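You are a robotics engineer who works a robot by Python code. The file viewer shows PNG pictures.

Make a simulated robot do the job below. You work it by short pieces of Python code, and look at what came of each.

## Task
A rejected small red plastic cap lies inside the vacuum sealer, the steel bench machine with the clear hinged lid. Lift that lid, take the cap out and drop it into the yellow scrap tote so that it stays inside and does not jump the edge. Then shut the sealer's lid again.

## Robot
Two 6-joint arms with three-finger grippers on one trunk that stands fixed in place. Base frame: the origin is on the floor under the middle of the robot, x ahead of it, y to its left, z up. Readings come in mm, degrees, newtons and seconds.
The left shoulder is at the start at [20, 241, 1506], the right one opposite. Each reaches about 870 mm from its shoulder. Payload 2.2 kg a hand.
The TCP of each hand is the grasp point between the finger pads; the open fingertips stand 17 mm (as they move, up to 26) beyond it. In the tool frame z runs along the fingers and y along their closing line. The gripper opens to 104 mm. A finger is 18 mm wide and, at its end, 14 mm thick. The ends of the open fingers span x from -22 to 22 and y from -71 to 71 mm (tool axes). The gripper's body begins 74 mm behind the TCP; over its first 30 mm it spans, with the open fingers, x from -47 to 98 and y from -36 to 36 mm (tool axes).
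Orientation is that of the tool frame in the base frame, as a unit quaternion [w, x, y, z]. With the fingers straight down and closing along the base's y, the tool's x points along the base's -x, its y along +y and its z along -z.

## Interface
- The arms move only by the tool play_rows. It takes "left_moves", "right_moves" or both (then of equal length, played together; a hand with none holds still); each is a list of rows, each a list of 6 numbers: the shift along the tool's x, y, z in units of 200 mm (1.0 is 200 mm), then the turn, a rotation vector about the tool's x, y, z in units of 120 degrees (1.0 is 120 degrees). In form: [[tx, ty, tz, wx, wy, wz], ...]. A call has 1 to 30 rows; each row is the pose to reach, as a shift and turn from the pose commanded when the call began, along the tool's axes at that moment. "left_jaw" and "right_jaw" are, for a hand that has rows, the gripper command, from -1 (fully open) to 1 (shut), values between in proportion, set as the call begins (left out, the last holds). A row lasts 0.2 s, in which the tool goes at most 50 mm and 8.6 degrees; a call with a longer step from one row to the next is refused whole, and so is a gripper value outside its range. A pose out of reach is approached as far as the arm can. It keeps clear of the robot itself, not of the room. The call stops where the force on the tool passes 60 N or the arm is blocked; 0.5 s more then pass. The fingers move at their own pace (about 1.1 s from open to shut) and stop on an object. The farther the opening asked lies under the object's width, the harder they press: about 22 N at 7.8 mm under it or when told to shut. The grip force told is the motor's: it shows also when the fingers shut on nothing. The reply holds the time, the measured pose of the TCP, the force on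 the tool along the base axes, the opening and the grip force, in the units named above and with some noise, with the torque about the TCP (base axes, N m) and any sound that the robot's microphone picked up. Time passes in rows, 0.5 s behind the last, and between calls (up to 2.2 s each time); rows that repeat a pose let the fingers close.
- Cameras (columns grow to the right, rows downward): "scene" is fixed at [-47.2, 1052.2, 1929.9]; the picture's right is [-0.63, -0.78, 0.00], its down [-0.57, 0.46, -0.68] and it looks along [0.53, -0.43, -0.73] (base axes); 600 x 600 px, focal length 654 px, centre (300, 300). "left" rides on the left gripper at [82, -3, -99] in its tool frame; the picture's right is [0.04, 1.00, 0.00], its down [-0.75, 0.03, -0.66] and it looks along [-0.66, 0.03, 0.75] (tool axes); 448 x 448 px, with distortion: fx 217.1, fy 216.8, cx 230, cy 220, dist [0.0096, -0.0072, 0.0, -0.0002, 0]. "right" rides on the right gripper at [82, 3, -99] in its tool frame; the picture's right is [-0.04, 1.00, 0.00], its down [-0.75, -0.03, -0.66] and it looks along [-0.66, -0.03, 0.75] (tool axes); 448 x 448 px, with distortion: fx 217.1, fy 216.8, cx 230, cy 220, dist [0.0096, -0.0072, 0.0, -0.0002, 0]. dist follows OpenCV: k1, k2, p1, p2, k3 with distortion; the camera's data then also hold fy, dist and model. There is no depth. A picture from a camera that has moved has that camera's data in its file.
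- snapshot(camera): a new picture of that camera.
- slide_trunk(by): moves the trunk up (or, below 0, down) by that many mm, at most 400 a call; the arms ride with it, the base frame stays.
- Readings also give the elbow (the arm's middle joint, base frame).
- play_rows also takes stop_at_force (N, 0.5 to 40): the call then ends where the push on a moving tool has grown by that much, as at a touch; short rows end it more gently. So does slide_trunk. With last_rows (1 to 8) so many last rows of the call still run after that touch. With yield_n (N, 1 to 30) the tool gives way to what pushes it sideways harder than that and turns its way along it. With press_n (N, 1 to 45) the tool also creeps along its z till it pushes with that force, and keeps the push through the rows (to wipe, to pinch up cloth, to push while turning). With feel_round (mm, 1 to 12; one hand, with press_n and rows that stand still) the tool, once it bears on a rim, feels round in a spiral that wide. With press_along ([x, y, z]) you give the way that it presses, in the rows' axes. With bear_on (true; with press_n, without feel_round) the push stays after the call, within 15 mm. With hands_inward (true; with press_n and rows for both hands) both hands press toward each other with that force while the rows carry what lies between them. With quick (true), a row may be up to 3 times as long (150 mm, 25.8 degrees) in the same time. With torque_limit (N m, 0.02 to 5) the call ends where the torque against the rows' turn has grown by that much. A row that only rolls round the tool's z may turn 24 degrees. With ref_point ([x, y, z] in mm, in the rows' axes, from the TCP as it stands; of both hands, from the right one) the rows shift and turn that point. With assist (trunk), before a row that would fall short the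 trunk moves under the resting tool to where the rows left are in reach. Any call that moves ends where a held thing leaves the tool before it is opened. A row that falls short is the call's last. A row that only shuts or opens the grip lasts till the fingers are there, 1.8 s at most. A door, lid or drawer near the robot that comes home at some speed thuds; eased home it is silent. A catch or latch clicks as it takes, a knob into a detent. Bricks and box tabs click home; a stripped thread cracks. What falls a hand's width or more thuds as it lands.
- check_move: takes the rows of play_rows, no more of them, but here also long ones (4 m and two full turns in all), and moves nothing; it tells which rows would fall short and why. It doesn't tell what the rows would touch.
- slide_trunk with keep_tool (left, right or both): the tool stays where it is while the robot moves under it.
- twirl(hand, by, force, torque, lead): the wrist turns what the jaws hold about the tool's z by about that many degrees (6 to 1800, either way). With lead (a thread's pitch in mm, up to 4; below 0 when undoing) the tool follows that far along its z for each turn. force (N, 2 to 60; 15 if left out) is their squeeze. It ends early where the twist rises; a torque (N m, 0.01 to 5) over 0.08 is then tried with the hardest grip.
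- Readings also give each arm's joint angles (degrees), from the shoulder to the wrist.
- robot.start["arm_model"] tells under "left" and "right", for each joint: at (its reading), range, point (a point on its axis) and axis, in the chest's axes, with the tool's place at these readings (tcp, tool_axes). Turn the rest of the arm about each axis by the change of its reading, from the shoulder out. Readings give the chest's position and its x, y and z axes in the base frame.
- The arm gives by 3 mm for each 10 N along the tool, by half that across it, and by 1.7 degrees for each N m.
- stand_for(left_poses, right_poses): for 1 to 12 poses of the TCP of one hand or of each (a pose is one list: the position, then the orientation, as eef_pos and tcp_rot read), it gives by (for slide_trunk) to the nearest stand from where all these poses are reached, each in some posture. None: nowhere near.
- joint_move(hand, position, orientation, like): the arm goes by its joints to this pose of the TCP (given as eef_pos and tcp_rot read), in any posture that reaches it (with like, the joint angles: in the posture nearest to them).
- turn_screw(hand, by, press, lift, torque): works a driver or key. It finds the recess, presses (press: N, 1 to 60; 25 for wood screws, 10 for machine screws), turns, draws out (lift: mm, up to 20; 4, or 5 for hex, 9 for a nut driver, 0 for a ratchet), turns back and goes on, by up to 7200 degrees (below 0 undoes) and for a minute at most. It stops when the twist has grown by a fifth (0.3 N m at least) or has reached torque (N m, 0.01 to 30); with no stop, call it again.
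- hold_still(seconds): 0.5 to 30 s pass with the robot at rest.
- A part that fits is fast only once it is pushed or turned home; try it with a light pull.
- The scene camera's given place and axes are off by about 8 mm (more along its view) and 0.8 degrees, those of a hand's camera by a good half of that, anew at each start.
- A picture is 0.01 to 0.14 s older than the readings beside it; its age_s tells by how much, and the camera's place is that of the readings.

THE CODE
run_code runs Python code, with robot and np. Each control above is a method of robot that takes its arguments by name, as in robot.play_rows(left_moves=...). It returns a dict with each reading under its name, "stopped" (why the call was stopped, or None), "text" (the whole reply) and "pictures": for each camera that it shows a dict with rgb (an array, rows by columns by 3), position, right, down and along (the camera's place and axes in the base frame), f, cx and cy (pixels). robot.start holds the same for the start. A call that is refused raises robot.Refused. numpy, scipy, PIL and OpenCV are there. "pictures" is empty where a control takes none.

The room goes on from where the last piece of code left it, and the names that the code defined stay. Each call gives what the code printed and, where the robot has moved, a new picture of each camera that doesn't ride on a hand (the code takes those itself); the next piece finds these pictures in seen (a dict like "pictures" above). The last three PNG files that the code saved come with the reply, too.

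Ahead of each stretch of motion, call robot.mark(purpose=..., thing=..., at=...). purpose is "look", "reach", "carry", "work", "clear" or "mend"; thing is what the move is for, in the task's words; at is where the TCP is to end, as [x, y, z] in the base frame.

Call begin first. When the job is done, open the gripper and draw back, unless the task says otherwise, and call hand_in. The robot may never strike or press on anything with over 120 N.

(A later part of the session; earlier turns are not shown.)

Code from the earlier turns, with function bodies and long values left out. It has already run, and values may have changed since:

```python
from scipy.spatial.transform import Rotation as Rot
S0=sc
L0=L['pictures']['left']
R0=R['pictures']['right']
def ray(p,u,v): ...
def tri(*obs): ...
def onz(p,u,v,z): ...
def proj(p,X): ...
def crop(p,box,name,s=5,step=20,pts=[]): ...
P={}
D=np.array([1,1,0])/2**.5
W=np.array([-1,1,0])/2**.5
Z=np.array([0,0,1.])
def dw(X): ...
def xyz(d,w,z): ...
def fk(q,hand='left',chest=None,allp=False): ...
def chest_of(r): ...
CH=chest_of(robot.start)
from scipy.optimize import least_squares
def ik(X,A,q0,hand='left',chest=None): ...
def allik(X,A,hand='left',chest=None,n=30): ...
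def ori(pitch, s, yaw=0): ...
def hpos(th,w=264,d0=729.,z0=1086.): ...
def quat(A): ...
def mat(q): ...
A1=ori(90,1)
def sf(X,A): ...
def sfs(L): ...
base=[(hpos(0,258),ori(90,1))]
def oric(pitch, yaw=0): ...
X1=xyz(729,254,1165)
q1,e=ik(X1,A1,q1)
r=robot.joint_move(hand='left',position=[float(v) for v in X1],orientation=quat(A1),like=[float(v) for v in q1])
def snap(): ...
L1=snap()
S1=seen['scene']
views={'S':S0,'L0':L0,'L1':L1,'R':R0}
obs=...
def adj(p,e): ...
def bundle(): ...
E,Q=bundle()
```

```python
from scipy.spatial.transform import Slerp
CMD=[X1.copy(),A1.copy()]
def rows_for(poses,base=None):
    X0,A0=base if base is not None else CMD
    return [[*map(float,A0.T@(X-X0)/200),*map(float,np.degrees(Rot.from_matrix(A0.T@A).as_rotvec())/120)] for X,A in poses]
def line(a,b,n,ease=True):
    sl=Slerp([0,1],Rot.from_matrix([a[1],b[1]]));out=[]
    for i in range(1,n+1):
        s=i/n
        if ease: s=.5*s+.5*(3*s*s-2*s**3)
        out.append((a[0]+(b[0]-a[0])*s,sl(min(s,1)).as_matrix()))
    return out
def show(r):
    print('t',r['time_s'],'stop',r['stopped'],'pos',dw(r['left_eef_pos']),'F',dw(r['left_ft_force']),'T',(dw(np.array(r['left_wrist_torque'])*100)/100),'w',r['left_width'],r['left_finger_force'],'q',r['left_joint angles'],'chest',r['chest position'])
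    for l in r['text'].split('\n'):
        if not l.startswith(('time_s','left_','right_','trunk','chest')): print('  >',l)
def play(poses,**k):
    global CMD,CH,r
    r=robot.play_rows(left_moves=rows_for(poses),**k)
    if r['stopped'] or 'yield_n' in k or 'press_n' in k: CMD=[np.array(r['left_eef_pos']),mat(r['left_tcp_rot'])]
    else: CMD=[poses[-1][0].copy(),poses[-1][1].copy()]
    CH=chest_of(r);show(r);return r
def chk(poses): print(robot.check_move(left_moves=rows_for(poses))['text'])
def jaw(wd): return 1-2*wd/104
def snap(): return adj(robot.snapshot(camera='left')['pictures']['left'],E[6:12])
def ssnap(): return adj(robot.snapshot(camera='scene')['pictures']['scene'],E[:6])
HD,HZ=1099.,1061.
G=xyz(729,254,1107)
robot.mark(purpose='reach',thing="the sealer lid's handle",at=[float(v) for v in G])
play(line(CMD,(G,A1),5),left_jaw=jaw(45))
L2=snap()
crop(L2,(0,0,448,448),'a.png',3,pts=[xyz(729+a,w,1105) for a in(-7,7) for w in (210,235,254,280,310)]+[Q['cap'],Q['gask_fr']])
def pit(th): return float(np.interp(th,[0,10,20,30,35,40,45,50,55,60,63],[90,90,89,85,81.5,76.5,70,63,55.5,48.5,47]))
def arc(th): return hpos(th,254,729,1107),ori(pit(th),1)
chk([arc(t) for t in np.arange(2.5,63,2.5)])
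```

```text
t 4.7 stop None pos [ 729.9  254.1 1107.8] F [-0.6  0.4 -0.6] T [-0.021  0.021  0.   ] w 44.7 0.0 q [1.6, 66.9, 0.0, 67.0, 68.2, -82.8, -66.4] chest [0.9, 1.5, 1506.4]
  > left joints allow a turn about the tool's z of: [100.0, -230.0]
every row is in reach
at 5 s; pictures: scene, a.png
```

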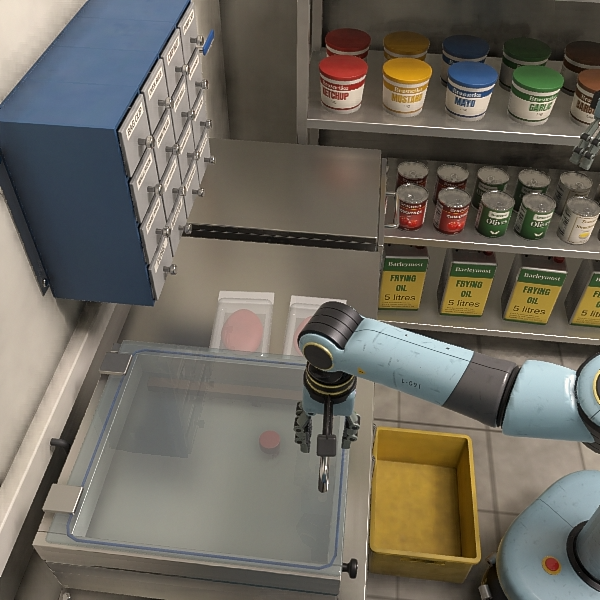

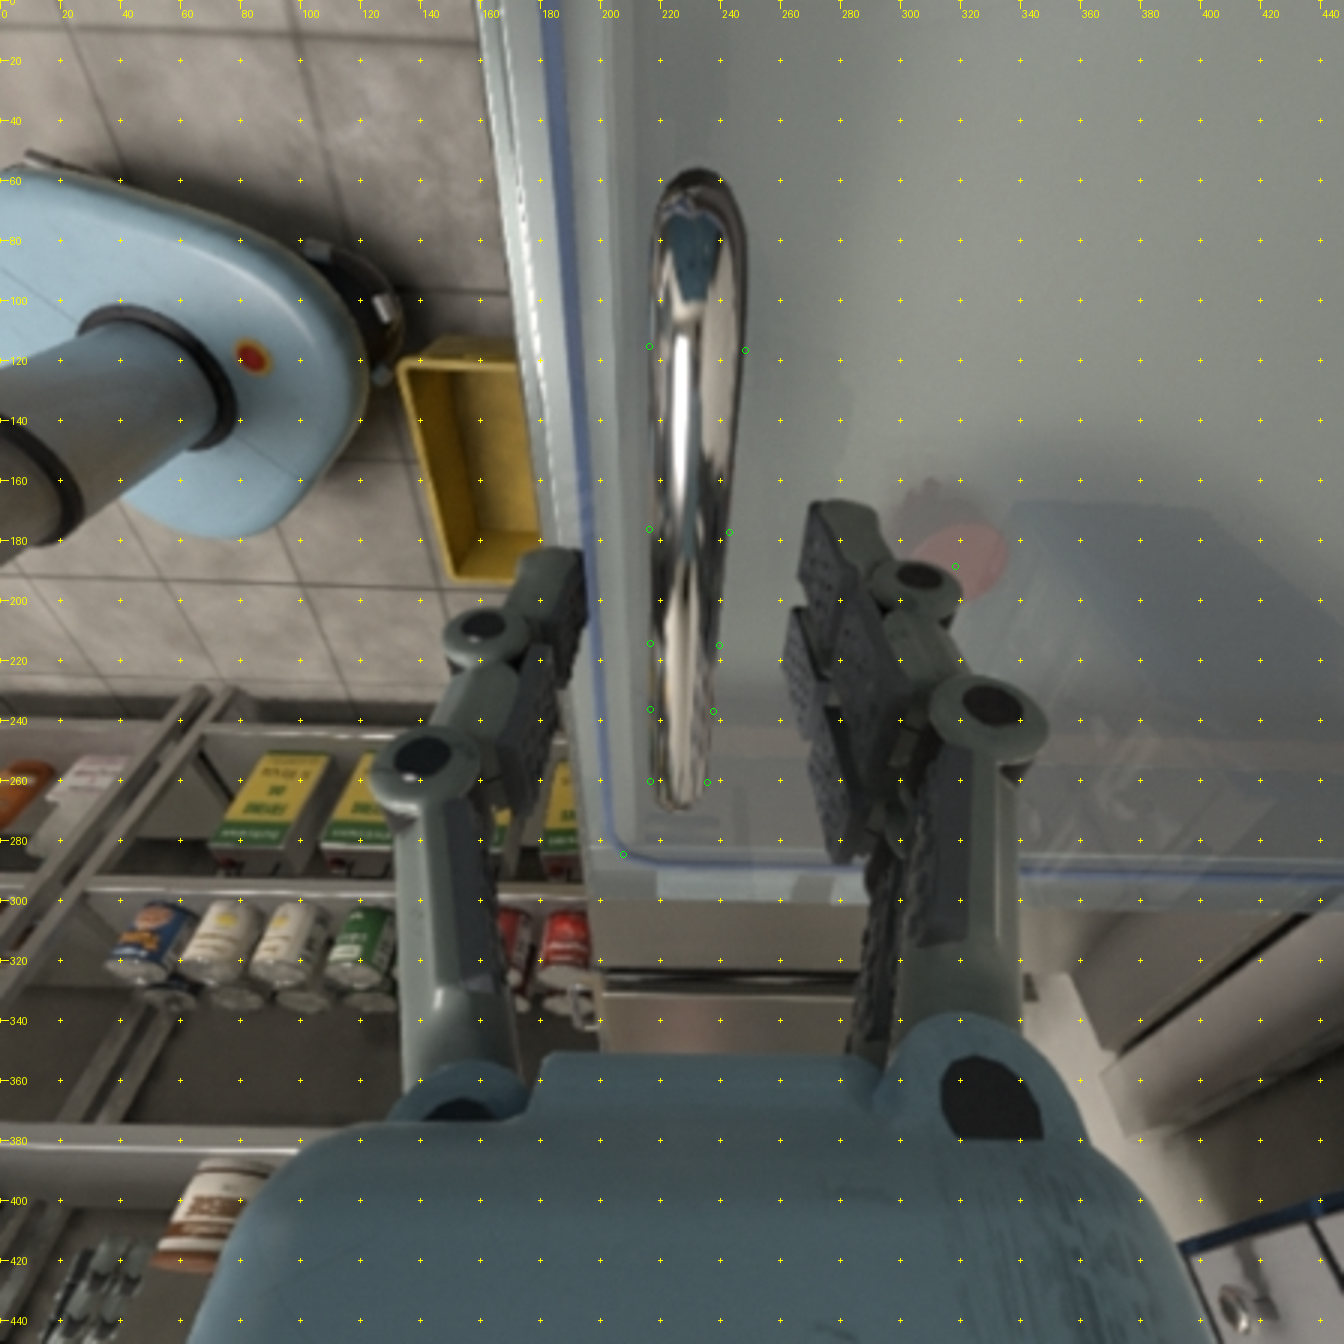

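```python
print(dw(tri((adj(L1,E[6:12]),227,220.5),(L2,225.5,269.5))[0]))
def arc(th): return hpos(th,254,729,1104),ori(pit(th),1)
play([arc(0)]*4,left_jaw=1)
robot.mark(purpose='work',thing="the sealer's lid",at=[float(v) for v in arc(58)[0]])
play([arc(t) for t in (.7,2,4,6.5,9,11.5,13.5,15)])
L3=snap()
crop(L3,(0,0,448,448),'a.png',2,pts=[np.array(r['left_eef_pos'])+a*D+w*W for a in(-7,7) for w in (-55,-20,0,25,55,75)])
```

```text
[ 729.4  195.9 1102.8]
t 5.6 stop None pos [ 728.5  253.4 1106.3] F [-1.7 -0.6 -0.7] T [-0.014 -0.028  0.03 ] w 7.2 22.1 q [1.6, 66.5, 0.0, 66.9, 67.9, -82.6, -66.3] chest [0.5, 1.2, 1506.4]
  > left joints allow a turn about the tool's z of: [100.0, -230.0]
t 7.7 stop None pos [ 751.4  253.8 1197.5] F [-5.2  0.2 -2.4] T [-0.007  0.078 -0.01 ] w 9.2 19.1 q [8.6, 72.8, 0.0, 67.7, 71.0, -91.4, -66.2] chest [-1.3, 0.7, 1507.8]
  > left joints allow a turn about the tool's z of: [100.0, -230.0]
at 8 s; pictures: scene, a.png
```

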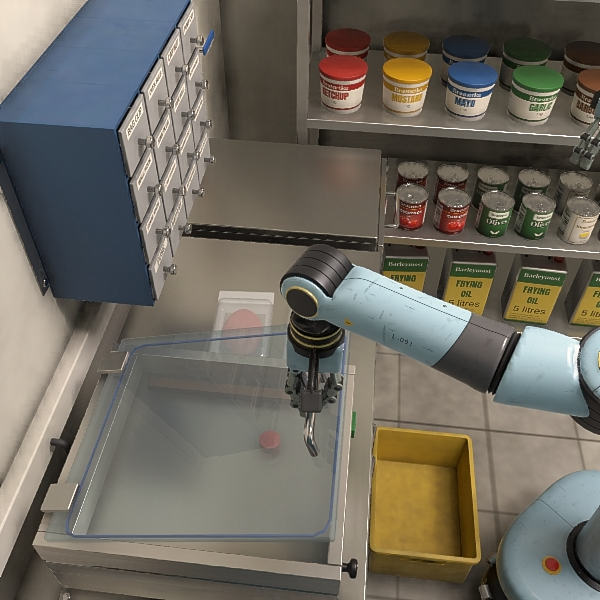

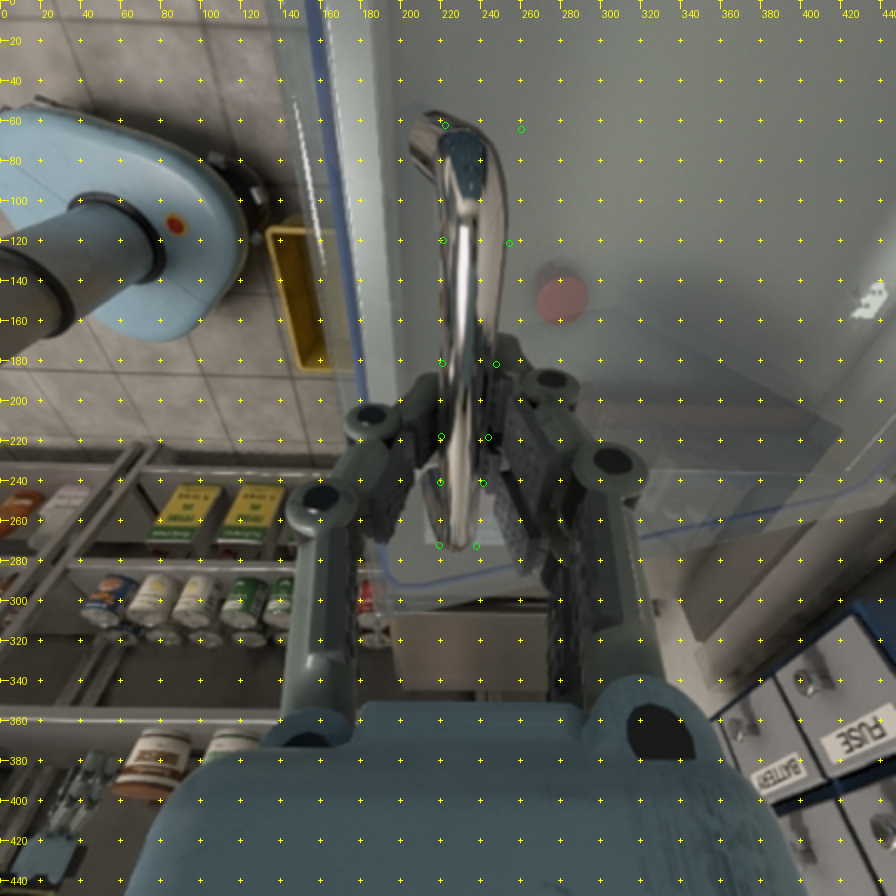

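```python
HZ=1065.
def ft(r):
    p=dw(r['left_eef_pos']);u=np.array([p[0]-HD,p[2]-HZ]);R_=np.linalg.norm(u);u/=R_;F=dw(r['left_ft_force'])[[0,2]]
    print('radius',R_.round(1),'F radial out',(F@u).round(1),'F opening',(F@np.array([u[1],-u[0]])).round(1))
play([arc(t) for t in (16.5,19,22,25,28,31,34,36.5,38)]);ft(r)
L4=snap()
crop(L4,(0,0,448,448),'a.png',2,pts=[np.array(r['left_eef_pos'])+a*D+w*W for a in(-7,7) for w in (-55,-20,0,25,55,75)])
```

```text
t 9.9 stop None pos [ 832.6  253.2 1320.9] F [ 1.7 -3.4 -8. ] T [-0.106  0.092 -0.23 ] w 9.2 18.0 q [44.2, 64.9, 0.0, 55.3, 42.9, -102.4, -80.2] chest [1.5, 1.2, 1506.1]
  > left joints allow a turn about the tool's z of: [90.0, -250.0]
radius 369.4 F radial out -6.8 F opening -4.6
at 10 s; pictures: scene, a.png
```

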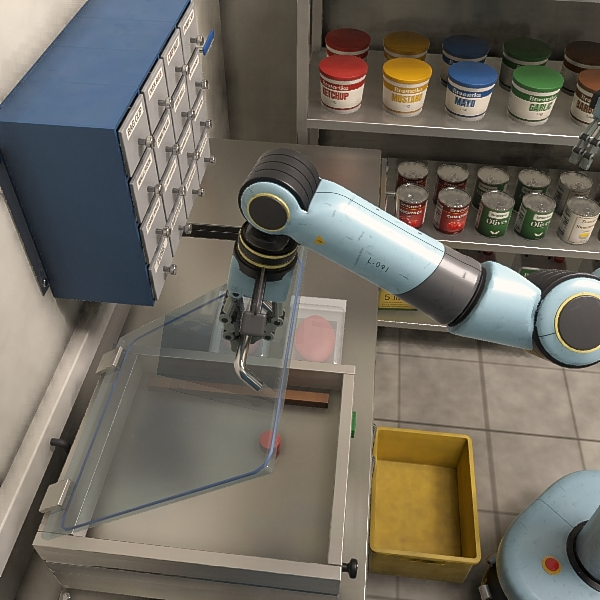

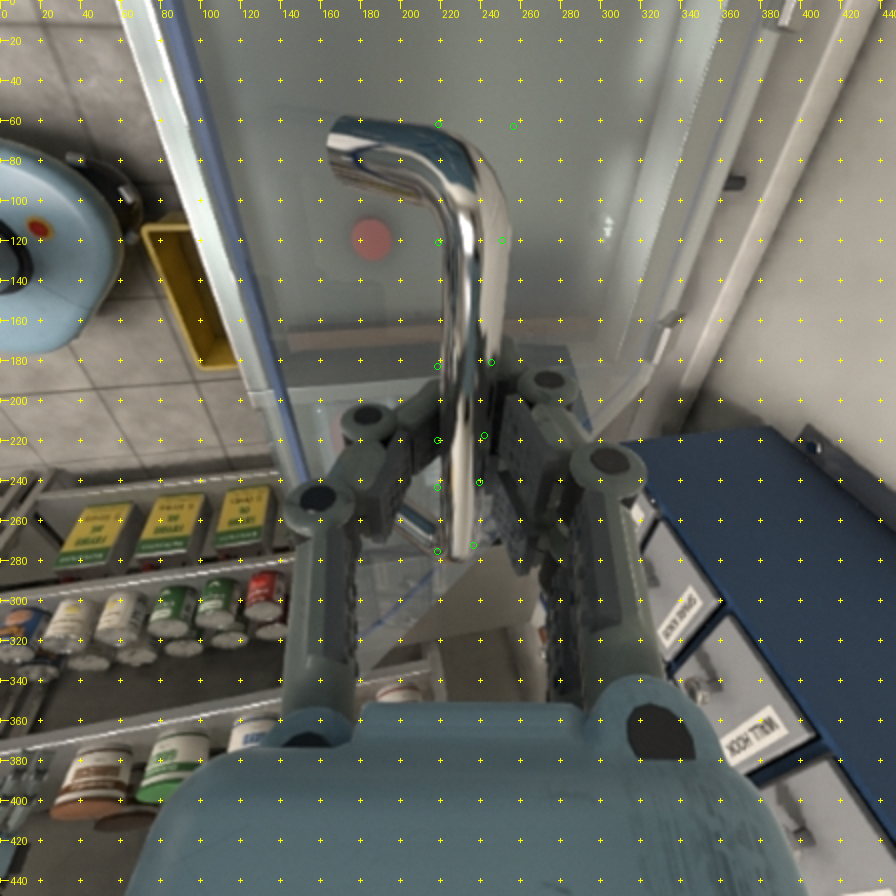

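```python
HZ=1062.5
def arc(th):
    A=ori(pit(th),1);return hpos(th,254,729,1104)-A[:,2]*np.interp(th,[30,45],[0,1.5]),A
play([arc(t) for t in (39.2,41,43.5,46,48.5,51,53,55,56.3,57)]);ft(r)
L5=snap()
crop(L5,(0,0,448,448),'a.png',2,pts=[np.array(r['left_eef_pos'])+a*CMD[1][:,1]+w*W for a in(-7,7) for w in (-55,-20,0,25,55,75)])
S5=ssnap();crop(S5,(20,150,380,600),'b.png',3)
```

```text
t 12.7 stop None pos [ 928.6  254.1 1389.2] F [ -0.9   2.6 -16.5] T [ 0.014  2.319 -0.19 ] w 5.7 17.2 q [63.3, 59.1, 0.0, 43.3, 25.2, -83.5, -89.8] chest [1.1, 5.1, 1504.9]
  > left joints allow a turn about the tool's z of: [80.0, -250.0]
radius 368.5 F radial out -14.2 F opening -8.4
at 13 s; pictures: scene, a.png, b.png
```

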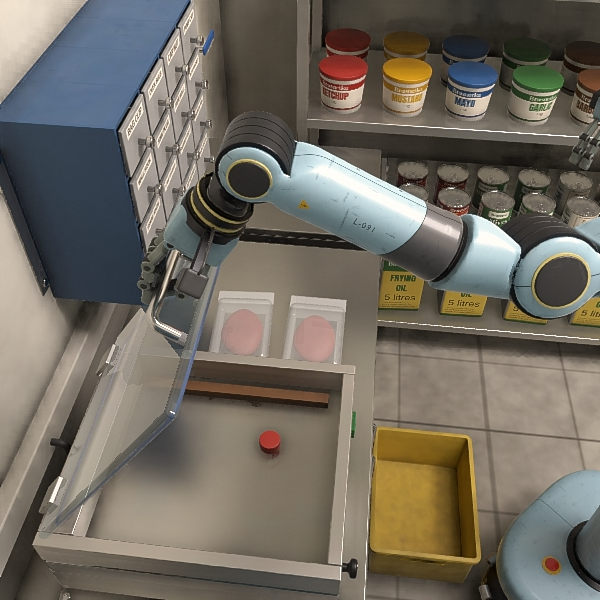

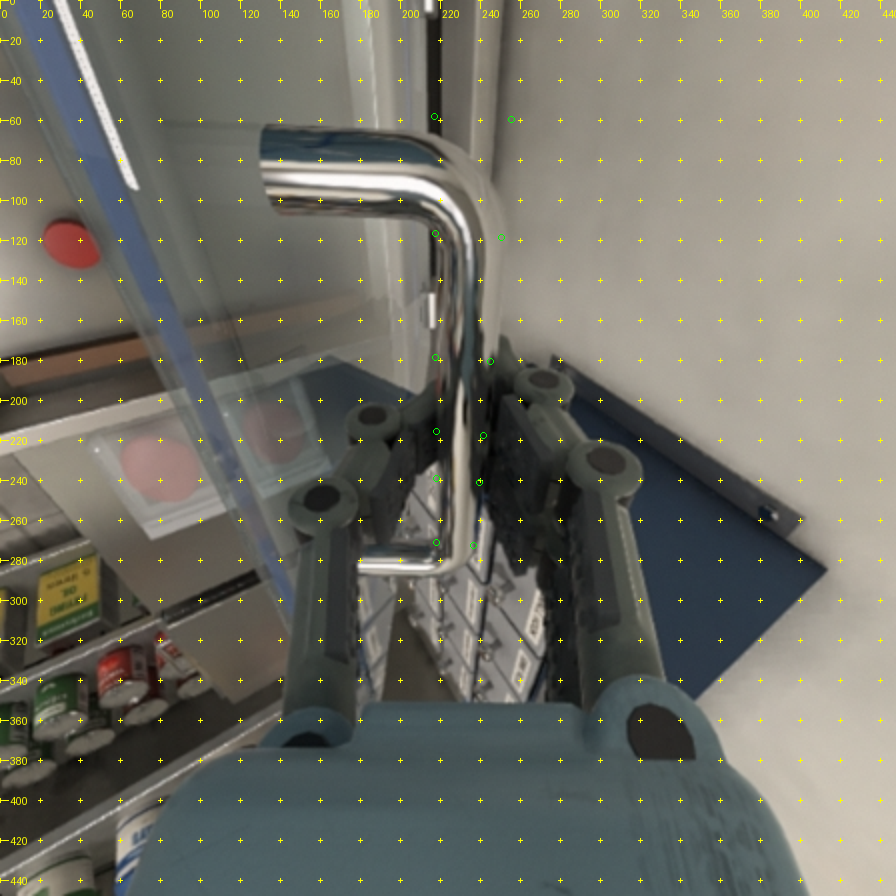

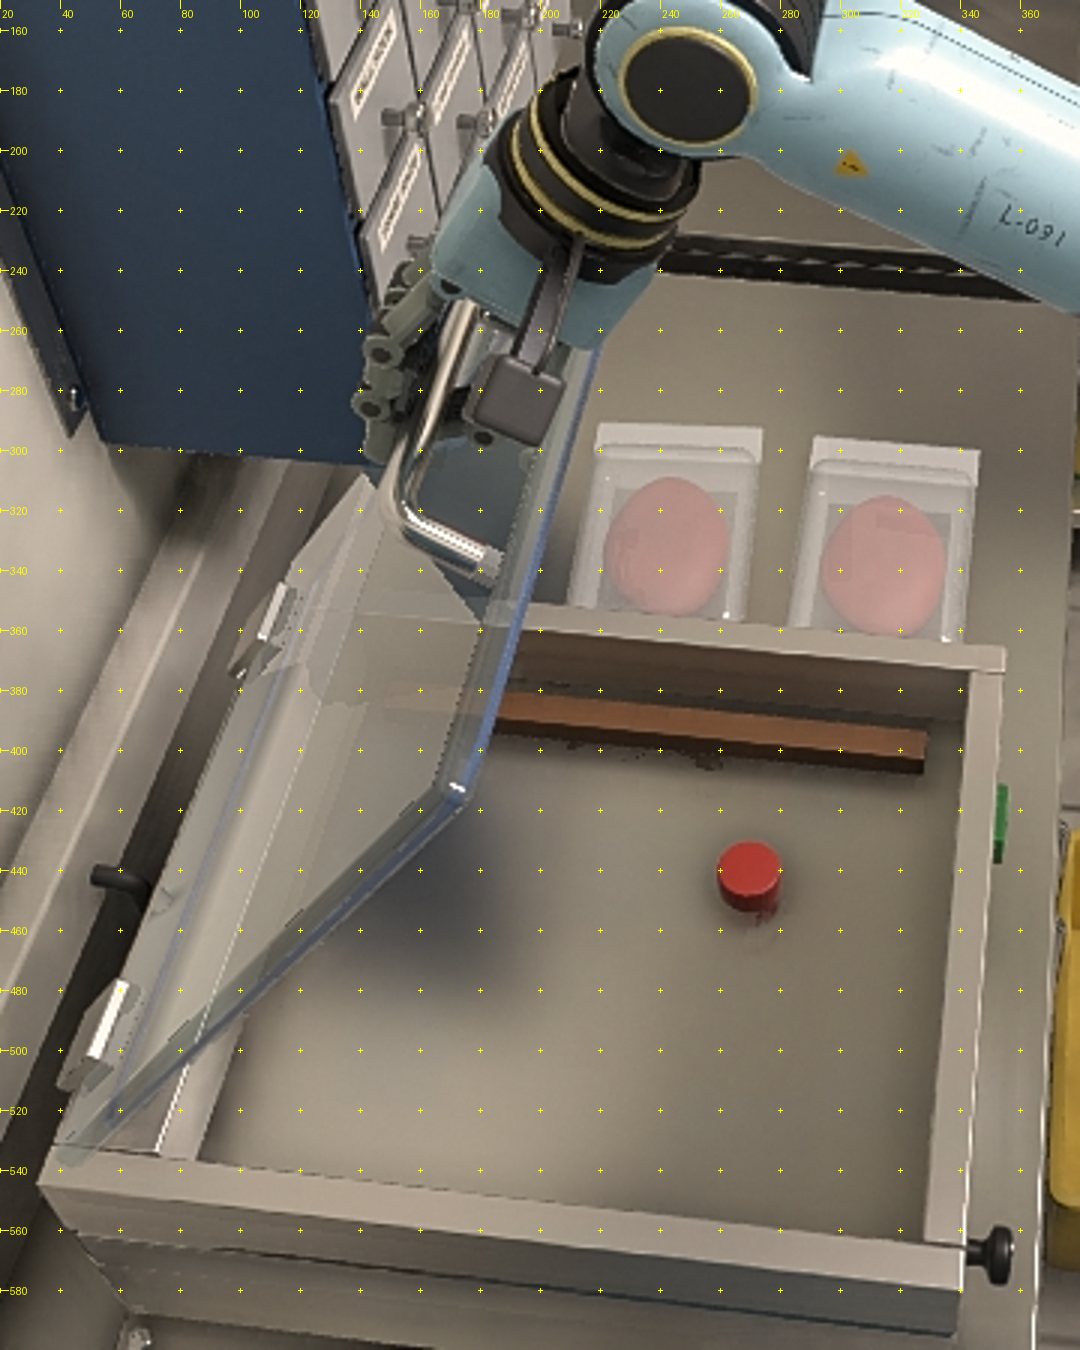

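```python
def onw(p,u,v,w):
    o,d=ray(p,u,v);return dw(o+d*(w-o@W)/(d@W))
crop(L3,(180,230,280,310),'a.png',8,10);crop(L4,(180,230,280,310),'b.png',8,10);crop(L5,(120,150,330,380),'c.png',5,10)
B=np.array([onw(p,*uv,195.9)[[0,2]] for p,uv in((L2,(225.5,269.5)),(L3,(227.5,275.5)),(L4,(229.5,281)),(L5,(228,287)))]);print(B)
s=least_squares(lambda x:np.linalg.norm(B-x[:2],axis=1)-x[2],[1100,1065,372]);print(s.x,s.fun)
A=mat(r['left_tcp_rot']);print('pitch',np.degrees(np.arcsin(-A[2,2])),pit(57))
print('foot/bar L5',onw(L5,134,85,322),onw(L5,235,88,322),'L4',onw(L4,175,75,322),onw(L4,238,80,322))
print('lid corner',onw(S5,173,413,437.5),onw(S5,41,539,437.5),onw(adj(S0,E[:6]),45,539,437.5))
print('hinge block',onw(S5,52,502,399.5),onw(S5,41,513,399.5),onw(adj(S0,E[:6]),73.5,512,399.5),onw(adj(S0,E[:6]),42,509,399.5))
```

```text
[[ 728.8 1102.7]
 [ 750.4 1197.7]
 [ 833.2 1325.4]
 [ 923.2 1398.4]]
[1119.18606257 1056.46084476  393.68038333] [-0.56546714  1.22676895 -1.10389752  0.44259572]
pitch 57.298072376588074 52.7
foot/bar L5 [ 892.7  322.  1381.6] [ 921.9  322.  1398.8] L4 [ 809.6  322.  1303.9] [ 834.3  322.  1314.7]
lid corner [ 872.2  437.5 1404.6] [1100.   437.5 1066.5] [1094.   437.5 1068. ]
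hinge block [1090.1  399.5 1099.8] [1116.7  399.5 1061. ] [1066.1  399.5 1075.9] [1111.4  399.5 1074.4]
at 13 s; pictures: a.png, b.png, c.png
```

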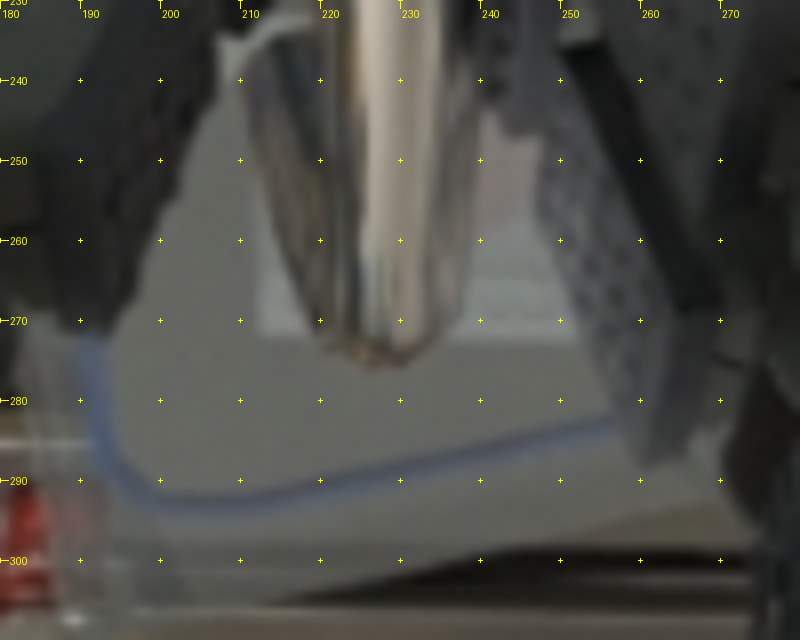

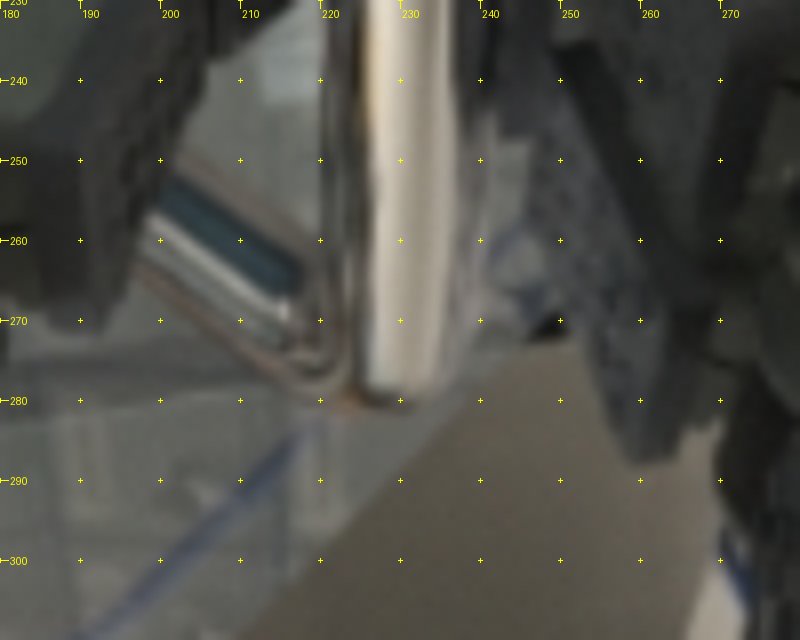

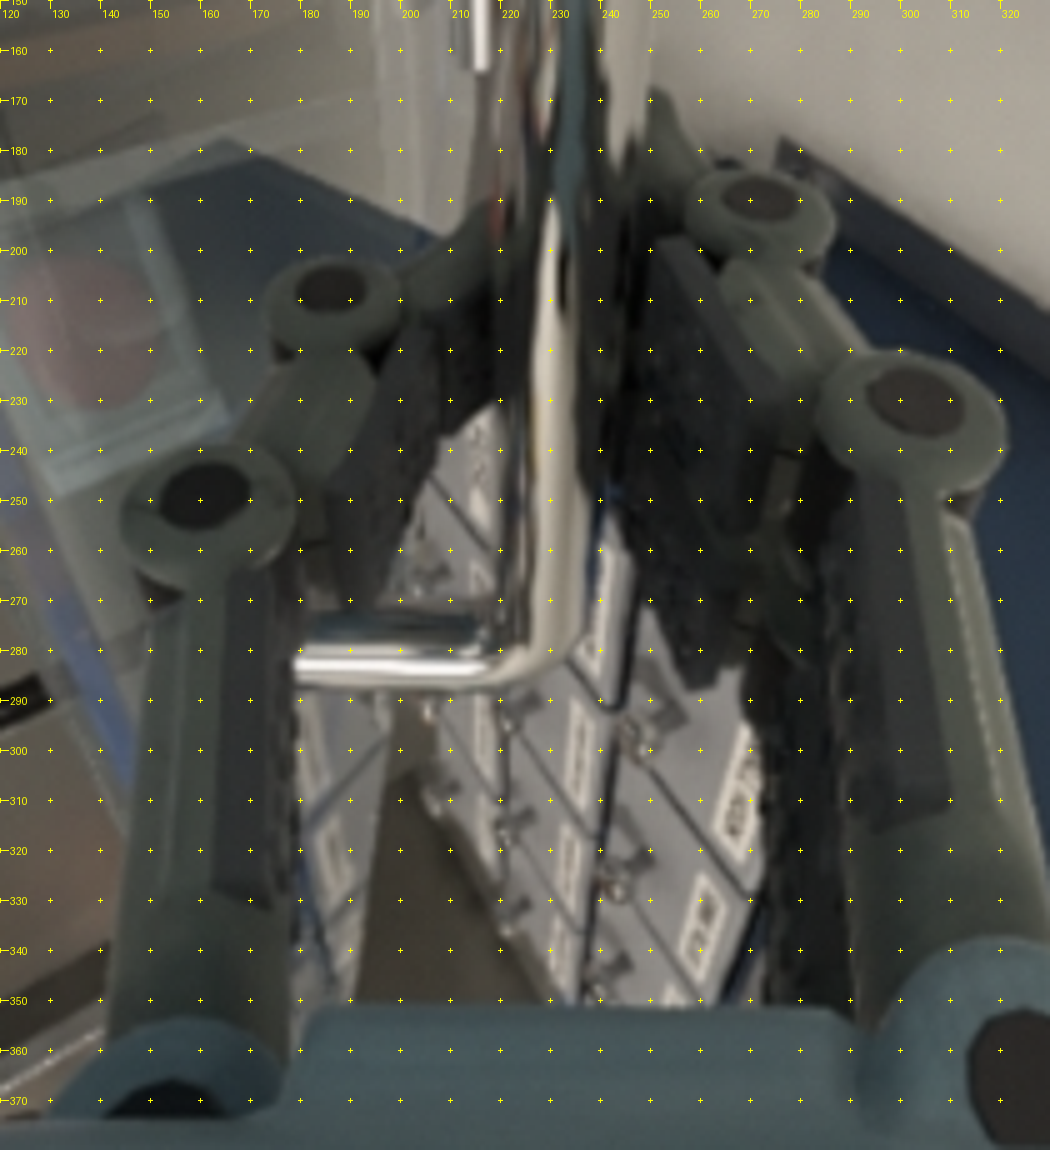

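```python
HD,HZ=1103.,1067.
def bar(th,w=254): return hpos(th,w,728.8,1102.7)
A=ori(65,1);T=(bar(52)+10*A[:,2],A)
ps=line(CMD,T,4)
chk(ps)
robot.mark(purpose='work',thing="the sealer's lid",at=[float(v) for v in T[0]])
play(ps);ft(r)
L6=snap();print(onw(L6,228,287,195.9),dw(bar(52)))
crop(L6,(0,0,448,448),'a.png',2,pts=[bar(52,w)+a*CMD[1][:,1] for a in(-7,7) for w in (196,230,254,280,310)])
```

```text
every row is in reach
t 14.0 stop None pos [ 907.9  252.9 1377.5] F [ 3.5  0.7 -4.2] T [ 0.233 -0.035 -0.26 ] w 4.8 18.1 q [65.8, 58.3, 0.0, 40.5, 23.1, -89.8, -91.0] chest [2.0, 2.0, 1506.8]
  > left joints allow a turn about the tool's z of: [80.0, -260.0]
radius 366.7 F radial out -5.4 F opening 0.7
[ 903.2  195.9 1387.7] [ 900.8  254.  1383.9]
at 14 s; pictures: scene, a.png
```

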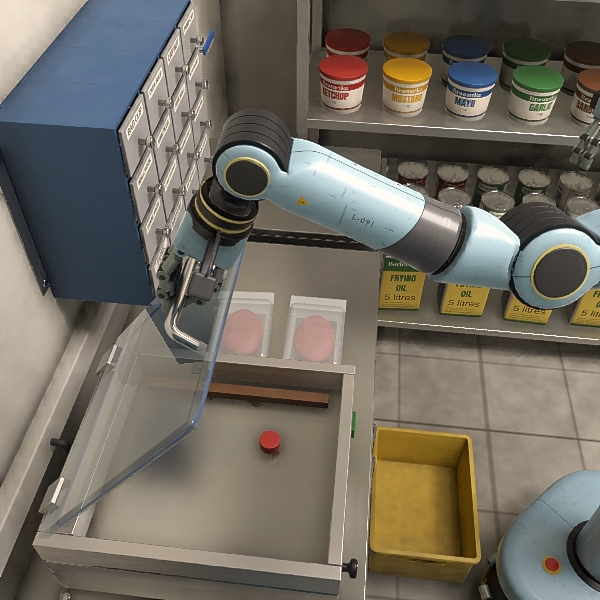

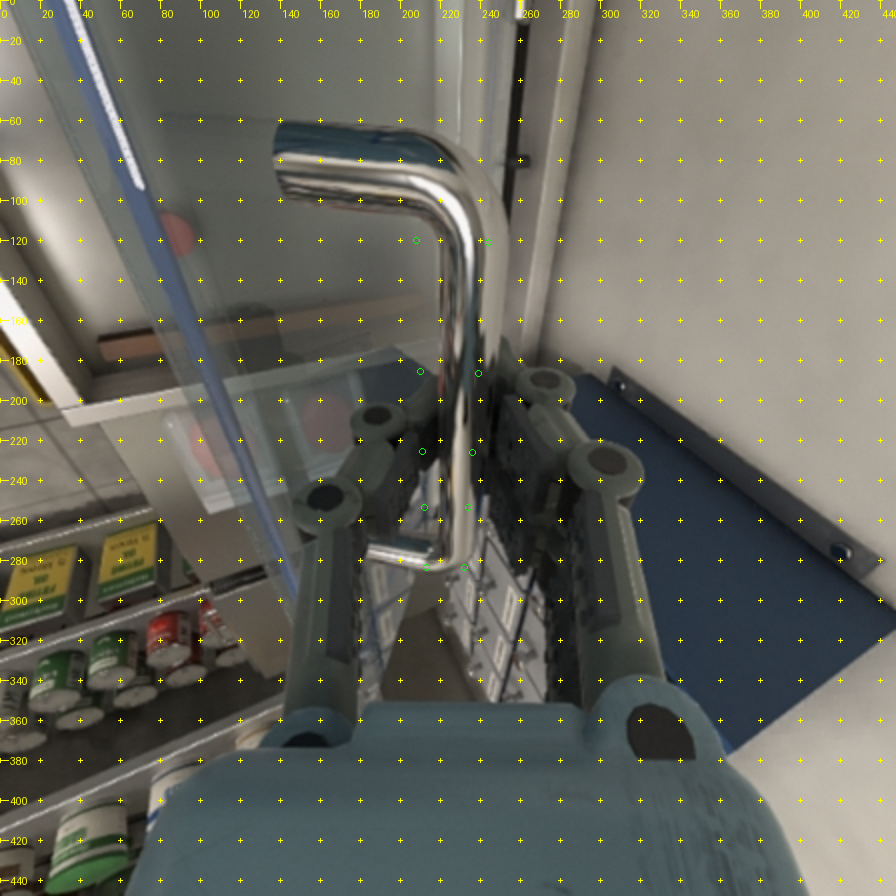

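```python
robot.mark(purpose='clear',thing="the sealer lid's handle",at=[float(v) for v in CMD[0]-60*CMD[1][:,2]])
X,A=CMD
play([(X-A[:,2]*a+A[:,1]*b,A) for a,b in((0,0),(1,1),(4,2),(9,2.5))],left_jaw=jaw(30));ft(r)
L7=snap()
crop(L7,(0,0,448,448),'a.png',2,pts=[bar(52.7,w)+a*CMD[1][:,1] for a in(-7,7) for w in (196,230,254,280,310)])
```

```text
t 16.3 stop None pos [ 903.9  254.3 1383.4] F [ 0.  -0.3  0.3] T [0.007 0.007 0.01 ] w 30.1 0.0 q [66.7, 58.3, 0.0, 40.6, 22.3, -91.1, -90.9] chest [1.0, 0.3, 1506.4]
  > left joints allow a turn about the tool's z of: [80.0, -260.0]
radius 373.8 F radial out 0.3 F opening 0.2
at 16 s; pictures: scene, a.png
```

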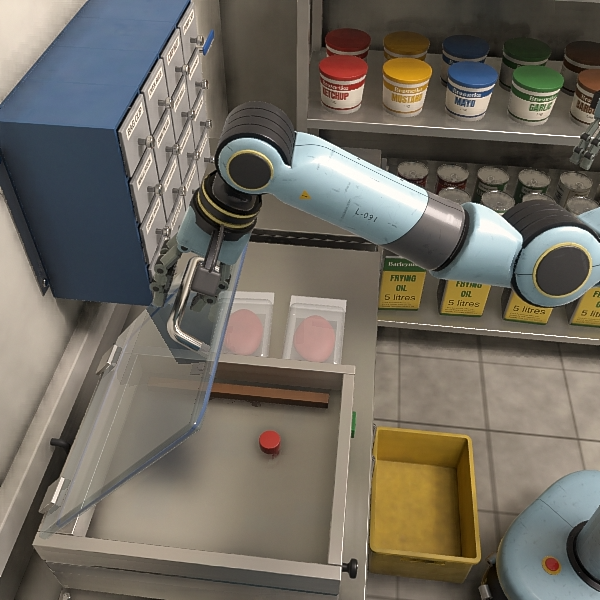

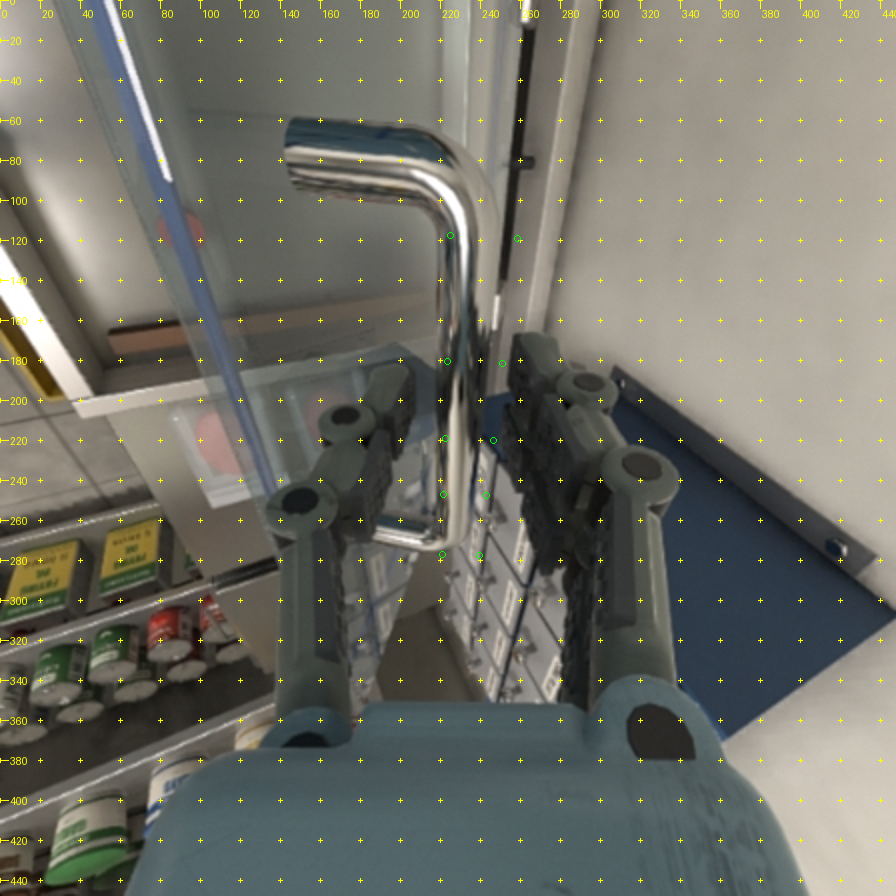

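```python
REG=[CMD[0].copy(),CMD[1].copy()];qreg=r['left_joint angles']
S7=ssnap()
Sa=adj(S0,E[:6]);L1a=adj(L1,E[6:12]);L0a=adj(L0,E[6:12])
c=tri((S7,269.6,439.3),(L0a,334.5,116.2),(L1a,303.3,162),(L3,281.5,150),(L4,185.3,120));print(dw(c[0]),c[1])
C=c[0]
ring=lambda C,R_,z:[np.array([C[0]+R_*np.cos(a),C[1]+R_*np.sin(a),z]) for a in np.arange(0,6.28,.4)]
crop(S7,(250,420,290,465),'a.png',20,10,pts=ring(C,16,C[2])+ring(C,16,C[2]-16))
crop(L1a,(275,130,330,185),'b.png',16,10,pts=ring(C,16,C[2])+ring(C,16,C[2]-16))
print('lid edge',onw(S7,192,424,437.5),onw(S7,197,428,437.5))
for dz in (-150,-200,-250,-300):
  for p in (90,86):
    print(dz,p,ik(np.r_[C[:2],1030],ori(p,1),qreg,chest=(CH[0]+dz*Z,CH[1])),ik(xyz(780,215,1110),ori(p,1),qreg,chest=(CH[0]+dz*Z,CH[1])))
```

```text
[ 819.7  221.4 1020. ] [1.5, 1.7, 1.4, 0.7, 1.7]
lid edge [ 855.6  437.5 1388.7] [ 851.4  437.5 1382.5]
-150 90 (array([ 47.8,  52.8,   0. ,  34.7,  32.5, -95. , -86.1]), 0.0) (array([  34.3,   62.4,    0. ,   61.4,   50.4, -108.1,  -71.5]), 0.0)
-150 86 (array([ 39.2,  55.2,   0. ,  44.6,  39.3, -93.4, -81.2]), 0.0) (array([  27.7,   65.9,    0. ,   67. ,   55.9, -102.9,  -67.3]), 0.0)
-200 90 (array([  49.9,   54.8,    0. ,   39.9,   32.6, -101.8,  -84.8]), 0.0) (array([  41.3,   62.7,    0. ,   61.7,   47.3, -114.7,  -72.6]), 0.0)
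-200 86 (array([ 42. ,  57.3,   0. ,  48.6,  39.4, -99.7, -80.1]), 0.0) (array([  34.9,   66.3,    0. ,   67.3,   53.5, -109.9,  -68.3]), 0.0)
-250 90 (array([  54.9,   55.7,    0. ,   41.9,   29.9, -107.8,  -85.2]), 0.0) (array([  39.6,   67.9,    0. ,   67.3,   54.8, -115. ,  -68.8]), 22.5)
-250 86 (array([  47.4,   58.3,    0. ,   50.3,   37.1, -105.8,  -80.5]), 0.0) (array([  40.9,   67.1,    0. ,   68.2,   51.9, -115. ,  -69. ]), 7.7)
-300 90 (array([  62.6,   55.4,    0. ,   41.4,   24.4, -113. ,  -87.2]), 0.0) (array([  90.3,   50.6,    0. ,   21.2,   -0.3, -115. ,  -95.7]), 42.6)
-300 86 (array([  55.1,   58.1,    0. ,   49.9,   32. , -111.6,  -82.6]), 0.0) (array([  82.7,   52.1,    0. ,   30.6,    6.9, -115. ,  -93.8]), 50.8)
at 16 s; pictures: a.png, b.png
```

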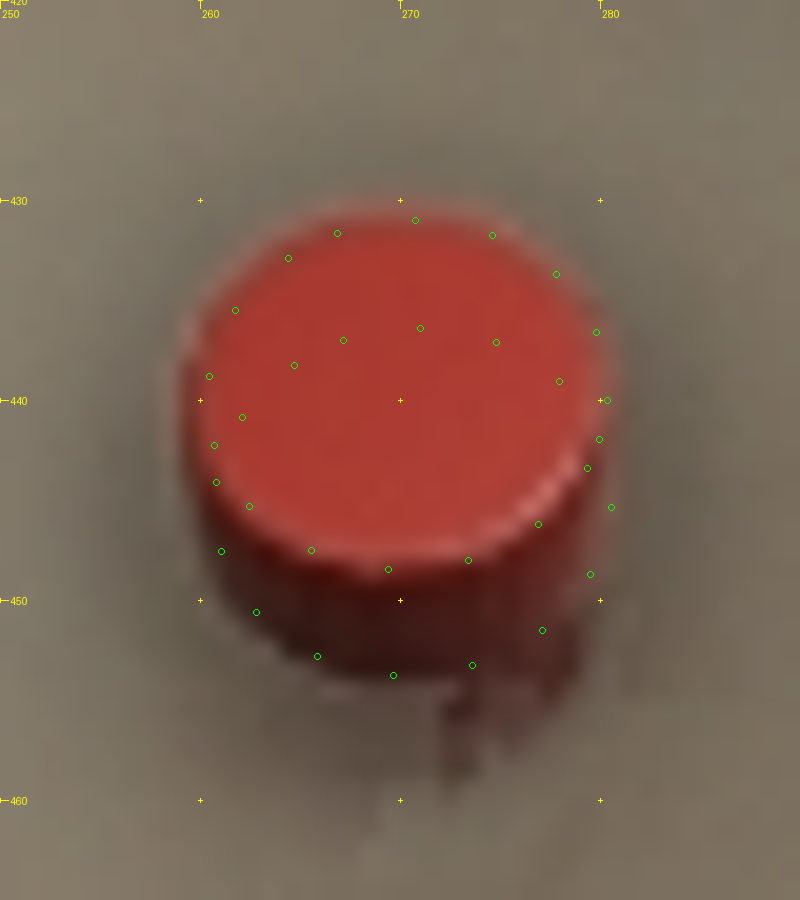

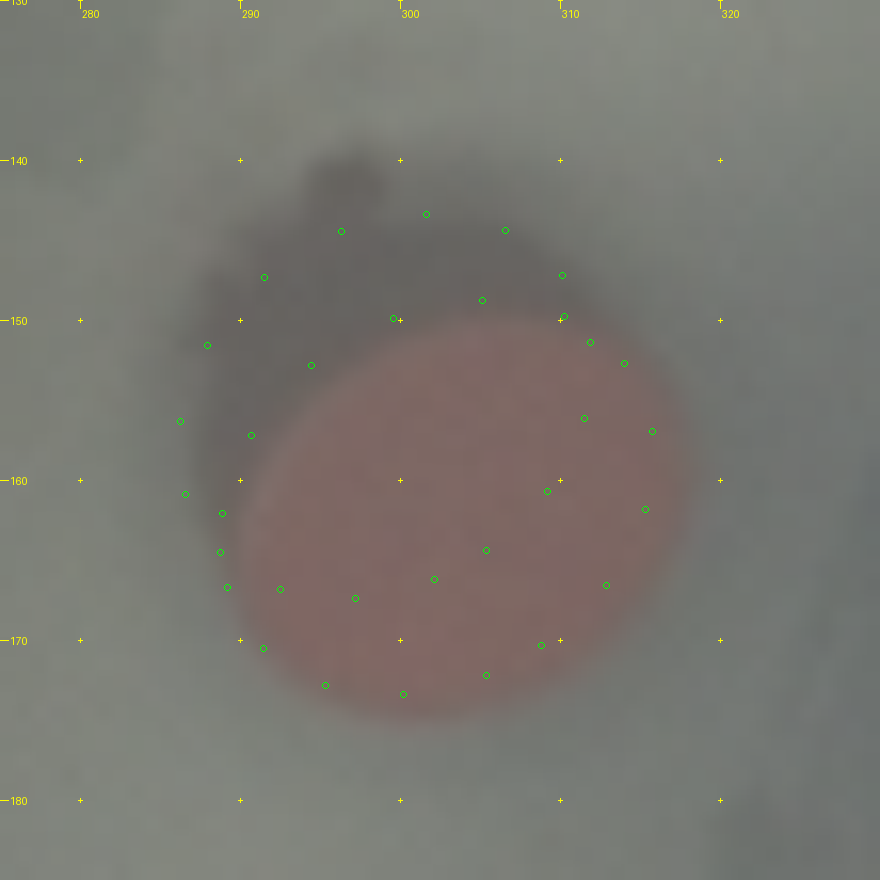

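```python
from scipy.interpolate import PchipInterpolator
def spline(wp,step=28):
    # waypoints: d,w,z,pitch,yaw
    wp=np.array(wp,float);dl=np.linalg.norm(np.diff(wp*[1,1,1,4,4],axis=0),axis=1);t=np.r_[0,np.cumsum(dl)]
    f=PchipInterpolator(t,wp);n=int(np.ceil(t[-1]/step));out=[]
    for i in range(1,n+1):
        s=i/n;s=.5*s+.5*(3*s*s-2*s**3);v=f(s*t[-1]);out.append((xyz(*v[:3]),ori(v[3],1,v[4])))
    return out
def sim(ps,q=None,chest=None):
    q=r['left_joint angles'] if q is None else q
    for X,A in ps:
        q,e=ik(X,A,q,chest=chest);pts=fk(q,chest=chest,allp=True);print(dw(X),q,e,'elb',dw(pts[3]))
    return q
s0=dw(CMD[0])
ps=spline([[*s0,65,0],[885,254,1425,65,0],[858,248,1450,67,0],[815,232,1445,72,0],[772,215,1385,79,0],[765,212,1320,82,0],[770,212,1275,84,0]],24)
sim(ps)
t=robot.check_move(left_moves=rows_for(ps))['text'];print(t)
if t.startswith('every row'):
    robot.mark(purpose='reach',thing='the red cap',at=[float(v) for v in xyz(820,221,1031)])
    play(ps)
    if not r['stopped']:
        z0=CH[0].copy()
        r=robot.slide_trunk(by=-170);show(r);CH=chest_of(r);CMD[0]=CMD[0]+Z*(CH[0][2]-z0[2]);print(dw(CMD[0]),r['chest axes'],r['right_eef_pos'])
    L8=snap();crop(L8,(0,0,448,448),'a.png',2,pts=ring(xyz(821,221,0),16.5,1020))
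```

```text
[ 899.1  254.  1398.2] [ 67.2  58.7   0.   42.4  22.4 -93.2 -90.6] 0.0 elb [ 517.   238.9 1465.5]
[ 891.3  254.  1414.9] [ 67.2  59.4   0.   45.5  23.  -96.2 -89.9] 0.0 elb [ 516.2  242.8 1466.9]
[ 879.5  253.5 1432.8] [  66.4   60.4    0.    49.7   24.4 -100.1  -88.5] 0.0 elb [ 514.6  248.7 1466.6]
[ 861.1  248.9 1449.5] [  65.9   61.2    0.    54.4   25.8 -105.6  -86.7] 0.0 elb [ 513.3  253.3 1466.8]
[ 838.   241.1 1448.8] [  60.8   63.3    0.    60.9   31.6 -110.3  -82.1] 0.0 elb [ 507.6  267.2 1457.9]
[ 814.4  231.8 1444.8] [  56.3   65.2    0.    66.3   37.4 -114.5  -77.2] 0.0 elb [ 502.   279.8 1452. ]
[ 794.9  224.2 1430.3] [  48.8   68.5    0.    71.4   46.3 -115.   -71. ] 2.1 elb [ 492.   300.8 1446.6]
[ 778.8  217.8 1404.9] [  41.    71.3    0.    74.9   54.2 -113.5  -65.5] 0.0 elb [ 482.2  318.7 1443.5]
[ 770.9  214.5 1379.3] [  34.    73.6    0.    76.7   60.2 -110.   -62.1] 0.0 elb [ 474.1  332.8 1443.3]
[ 767.   212.9 1353.4] [  27.8   75.3    0.    77.5   64.4 -105.9  -60. ] 0.0 elb [ 467.6  343.1 1443.8]
[ 765.1  212.1 1328.2] [  23.1   75.9    0.    77.5   66.6 -102.4  -59.1] 0.0 elb [ 463.4  348.5 1441.7]
[ 765.5  212.  1306.7] [  21.2   74.7    0.    76.6   66.4 -100.8  -59.5] 0.0 elb [ 462.4  347.  1433.2]
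[ 767.6  212.  1288.8] [  21.2   72.7    0.    75.    64.6 -100.3  -60.7] 0.0 elb [ 462.9  341.7 1422.5]
[ 770.  212. 1275.] [  21.7   70.9    0.    73.4   62.7 -100.2  -61.9] 0.0 elb [ 463.8  336.1 1413.5]
every row is in reach
t 19.5 stop None pos [ 769.5  211.9 1274.4] F [-0.3 -0.8  0.3] T [ 0.    -0.014  0.01 ] w 30.1 0.0 q [21.7, 71.1, 0.0, 73.5, 63.1, -100.3, -61.8] chest [1.1, 0.6, 1506.3]
  > left joints allow a turn about the tool's z of: [110.0, -230.0]
t 22.1 stop None pos [ 770.4  212.9 1105.1] F [-1.3 -0.4  0.5] T [-0.014  0.    -0.01 ] w 30.1 0.1 q [20.9, 72.3, 0.0, 74.0, 64.7, -99.3, -61.3] chest [2.8, 0.2, 1336.8]
[ 770.   212.  1105.5] [[0.9999, 0.0, -0.0138], [0.0, 1.0, -0.0001], [0.0138, 0.0001, 0.9999]] [515.2, -240.8, 946.8]
at 22 s; pictures: scene, a.png
```

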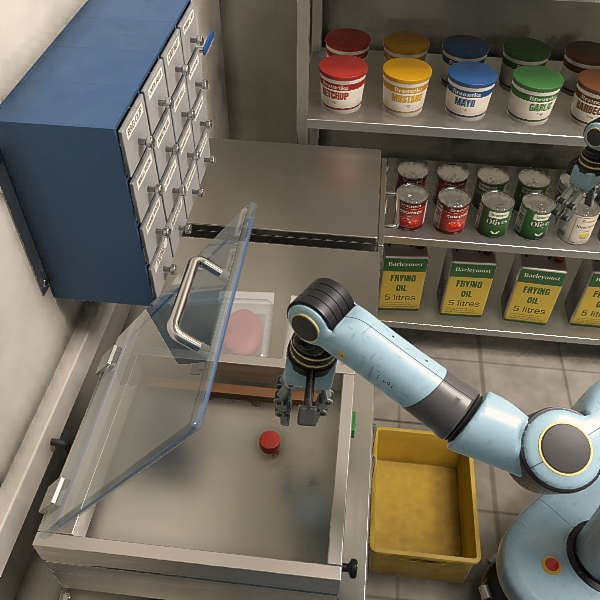

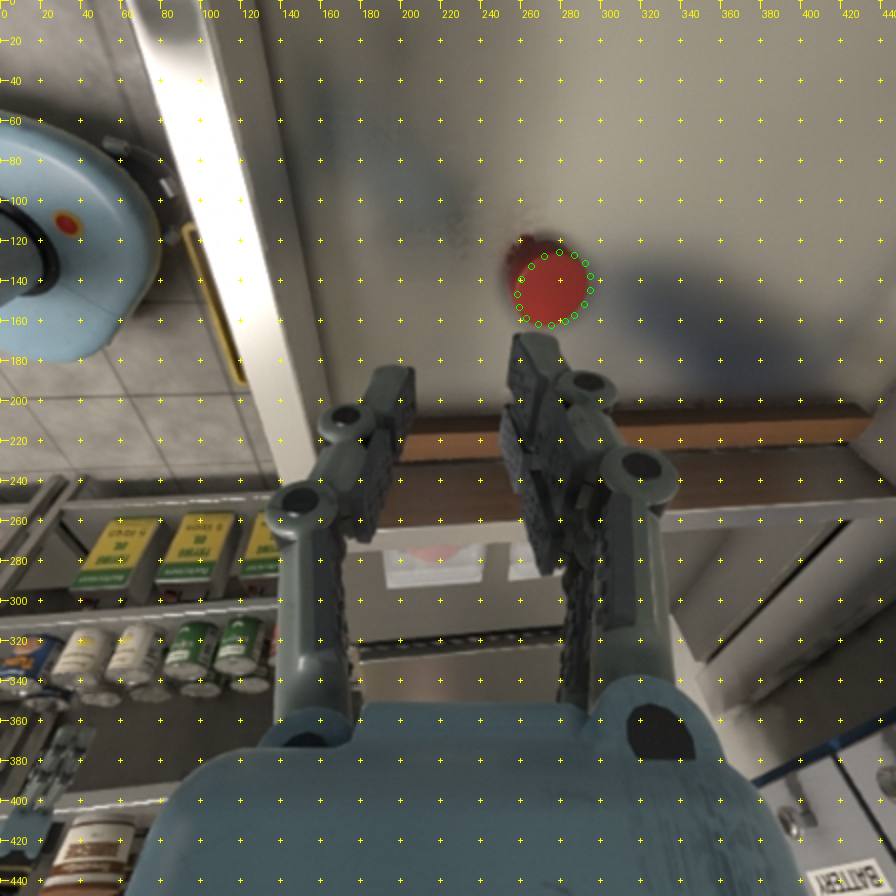

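```python
A=mat(r['left_tcp_rot']);print('rot err',np.degrees(Rot.from_matrix(A@CMD[1].T).as_rotvec()))
CMD=[xyz(770.6,212.7,1105.4),A]
ps=spline([[770.6,212.7,1105.4,84,0],[802,218,1092,86.5,0],[819,221,1062,88,0],[820,221,1032,88,0]],14)
t=robot.check_move(left_moves=rows_for(ps))['text'];print(t)
if t.startswith('every row'):
    play(ps,left_jaw=jaw(56))
    L9=snap();crop(L9,(100,100,380,320),'a.png',4,pts=ring(xyz(820.5,221,0),16.5,1020)+ring(xyz(820.5,221,0),16.5,1004))
    S9=ssnap();crop(S9,(220,380,320,480),'b.png',9,10)
```

```text
rot err [-0.04080284  0.01285827  0.13882397]
every row is in reach
t 24.2 stop None pos [ 819.5  220.6 1033.6] F [ 0.6 -0.4 -0.7] T [0.007 0.007 0.   ] w 56.3 0.1 q [43.2, 55.8, 0.0, 44.3, 38.1, -98.1, -82.0] chest [2.8, 0.5, 1336.7]
  > left joints allow a turn about the tool's z of: [90.0, -250.0]
at 24 s; pictures: scene, a.png, b.png
```

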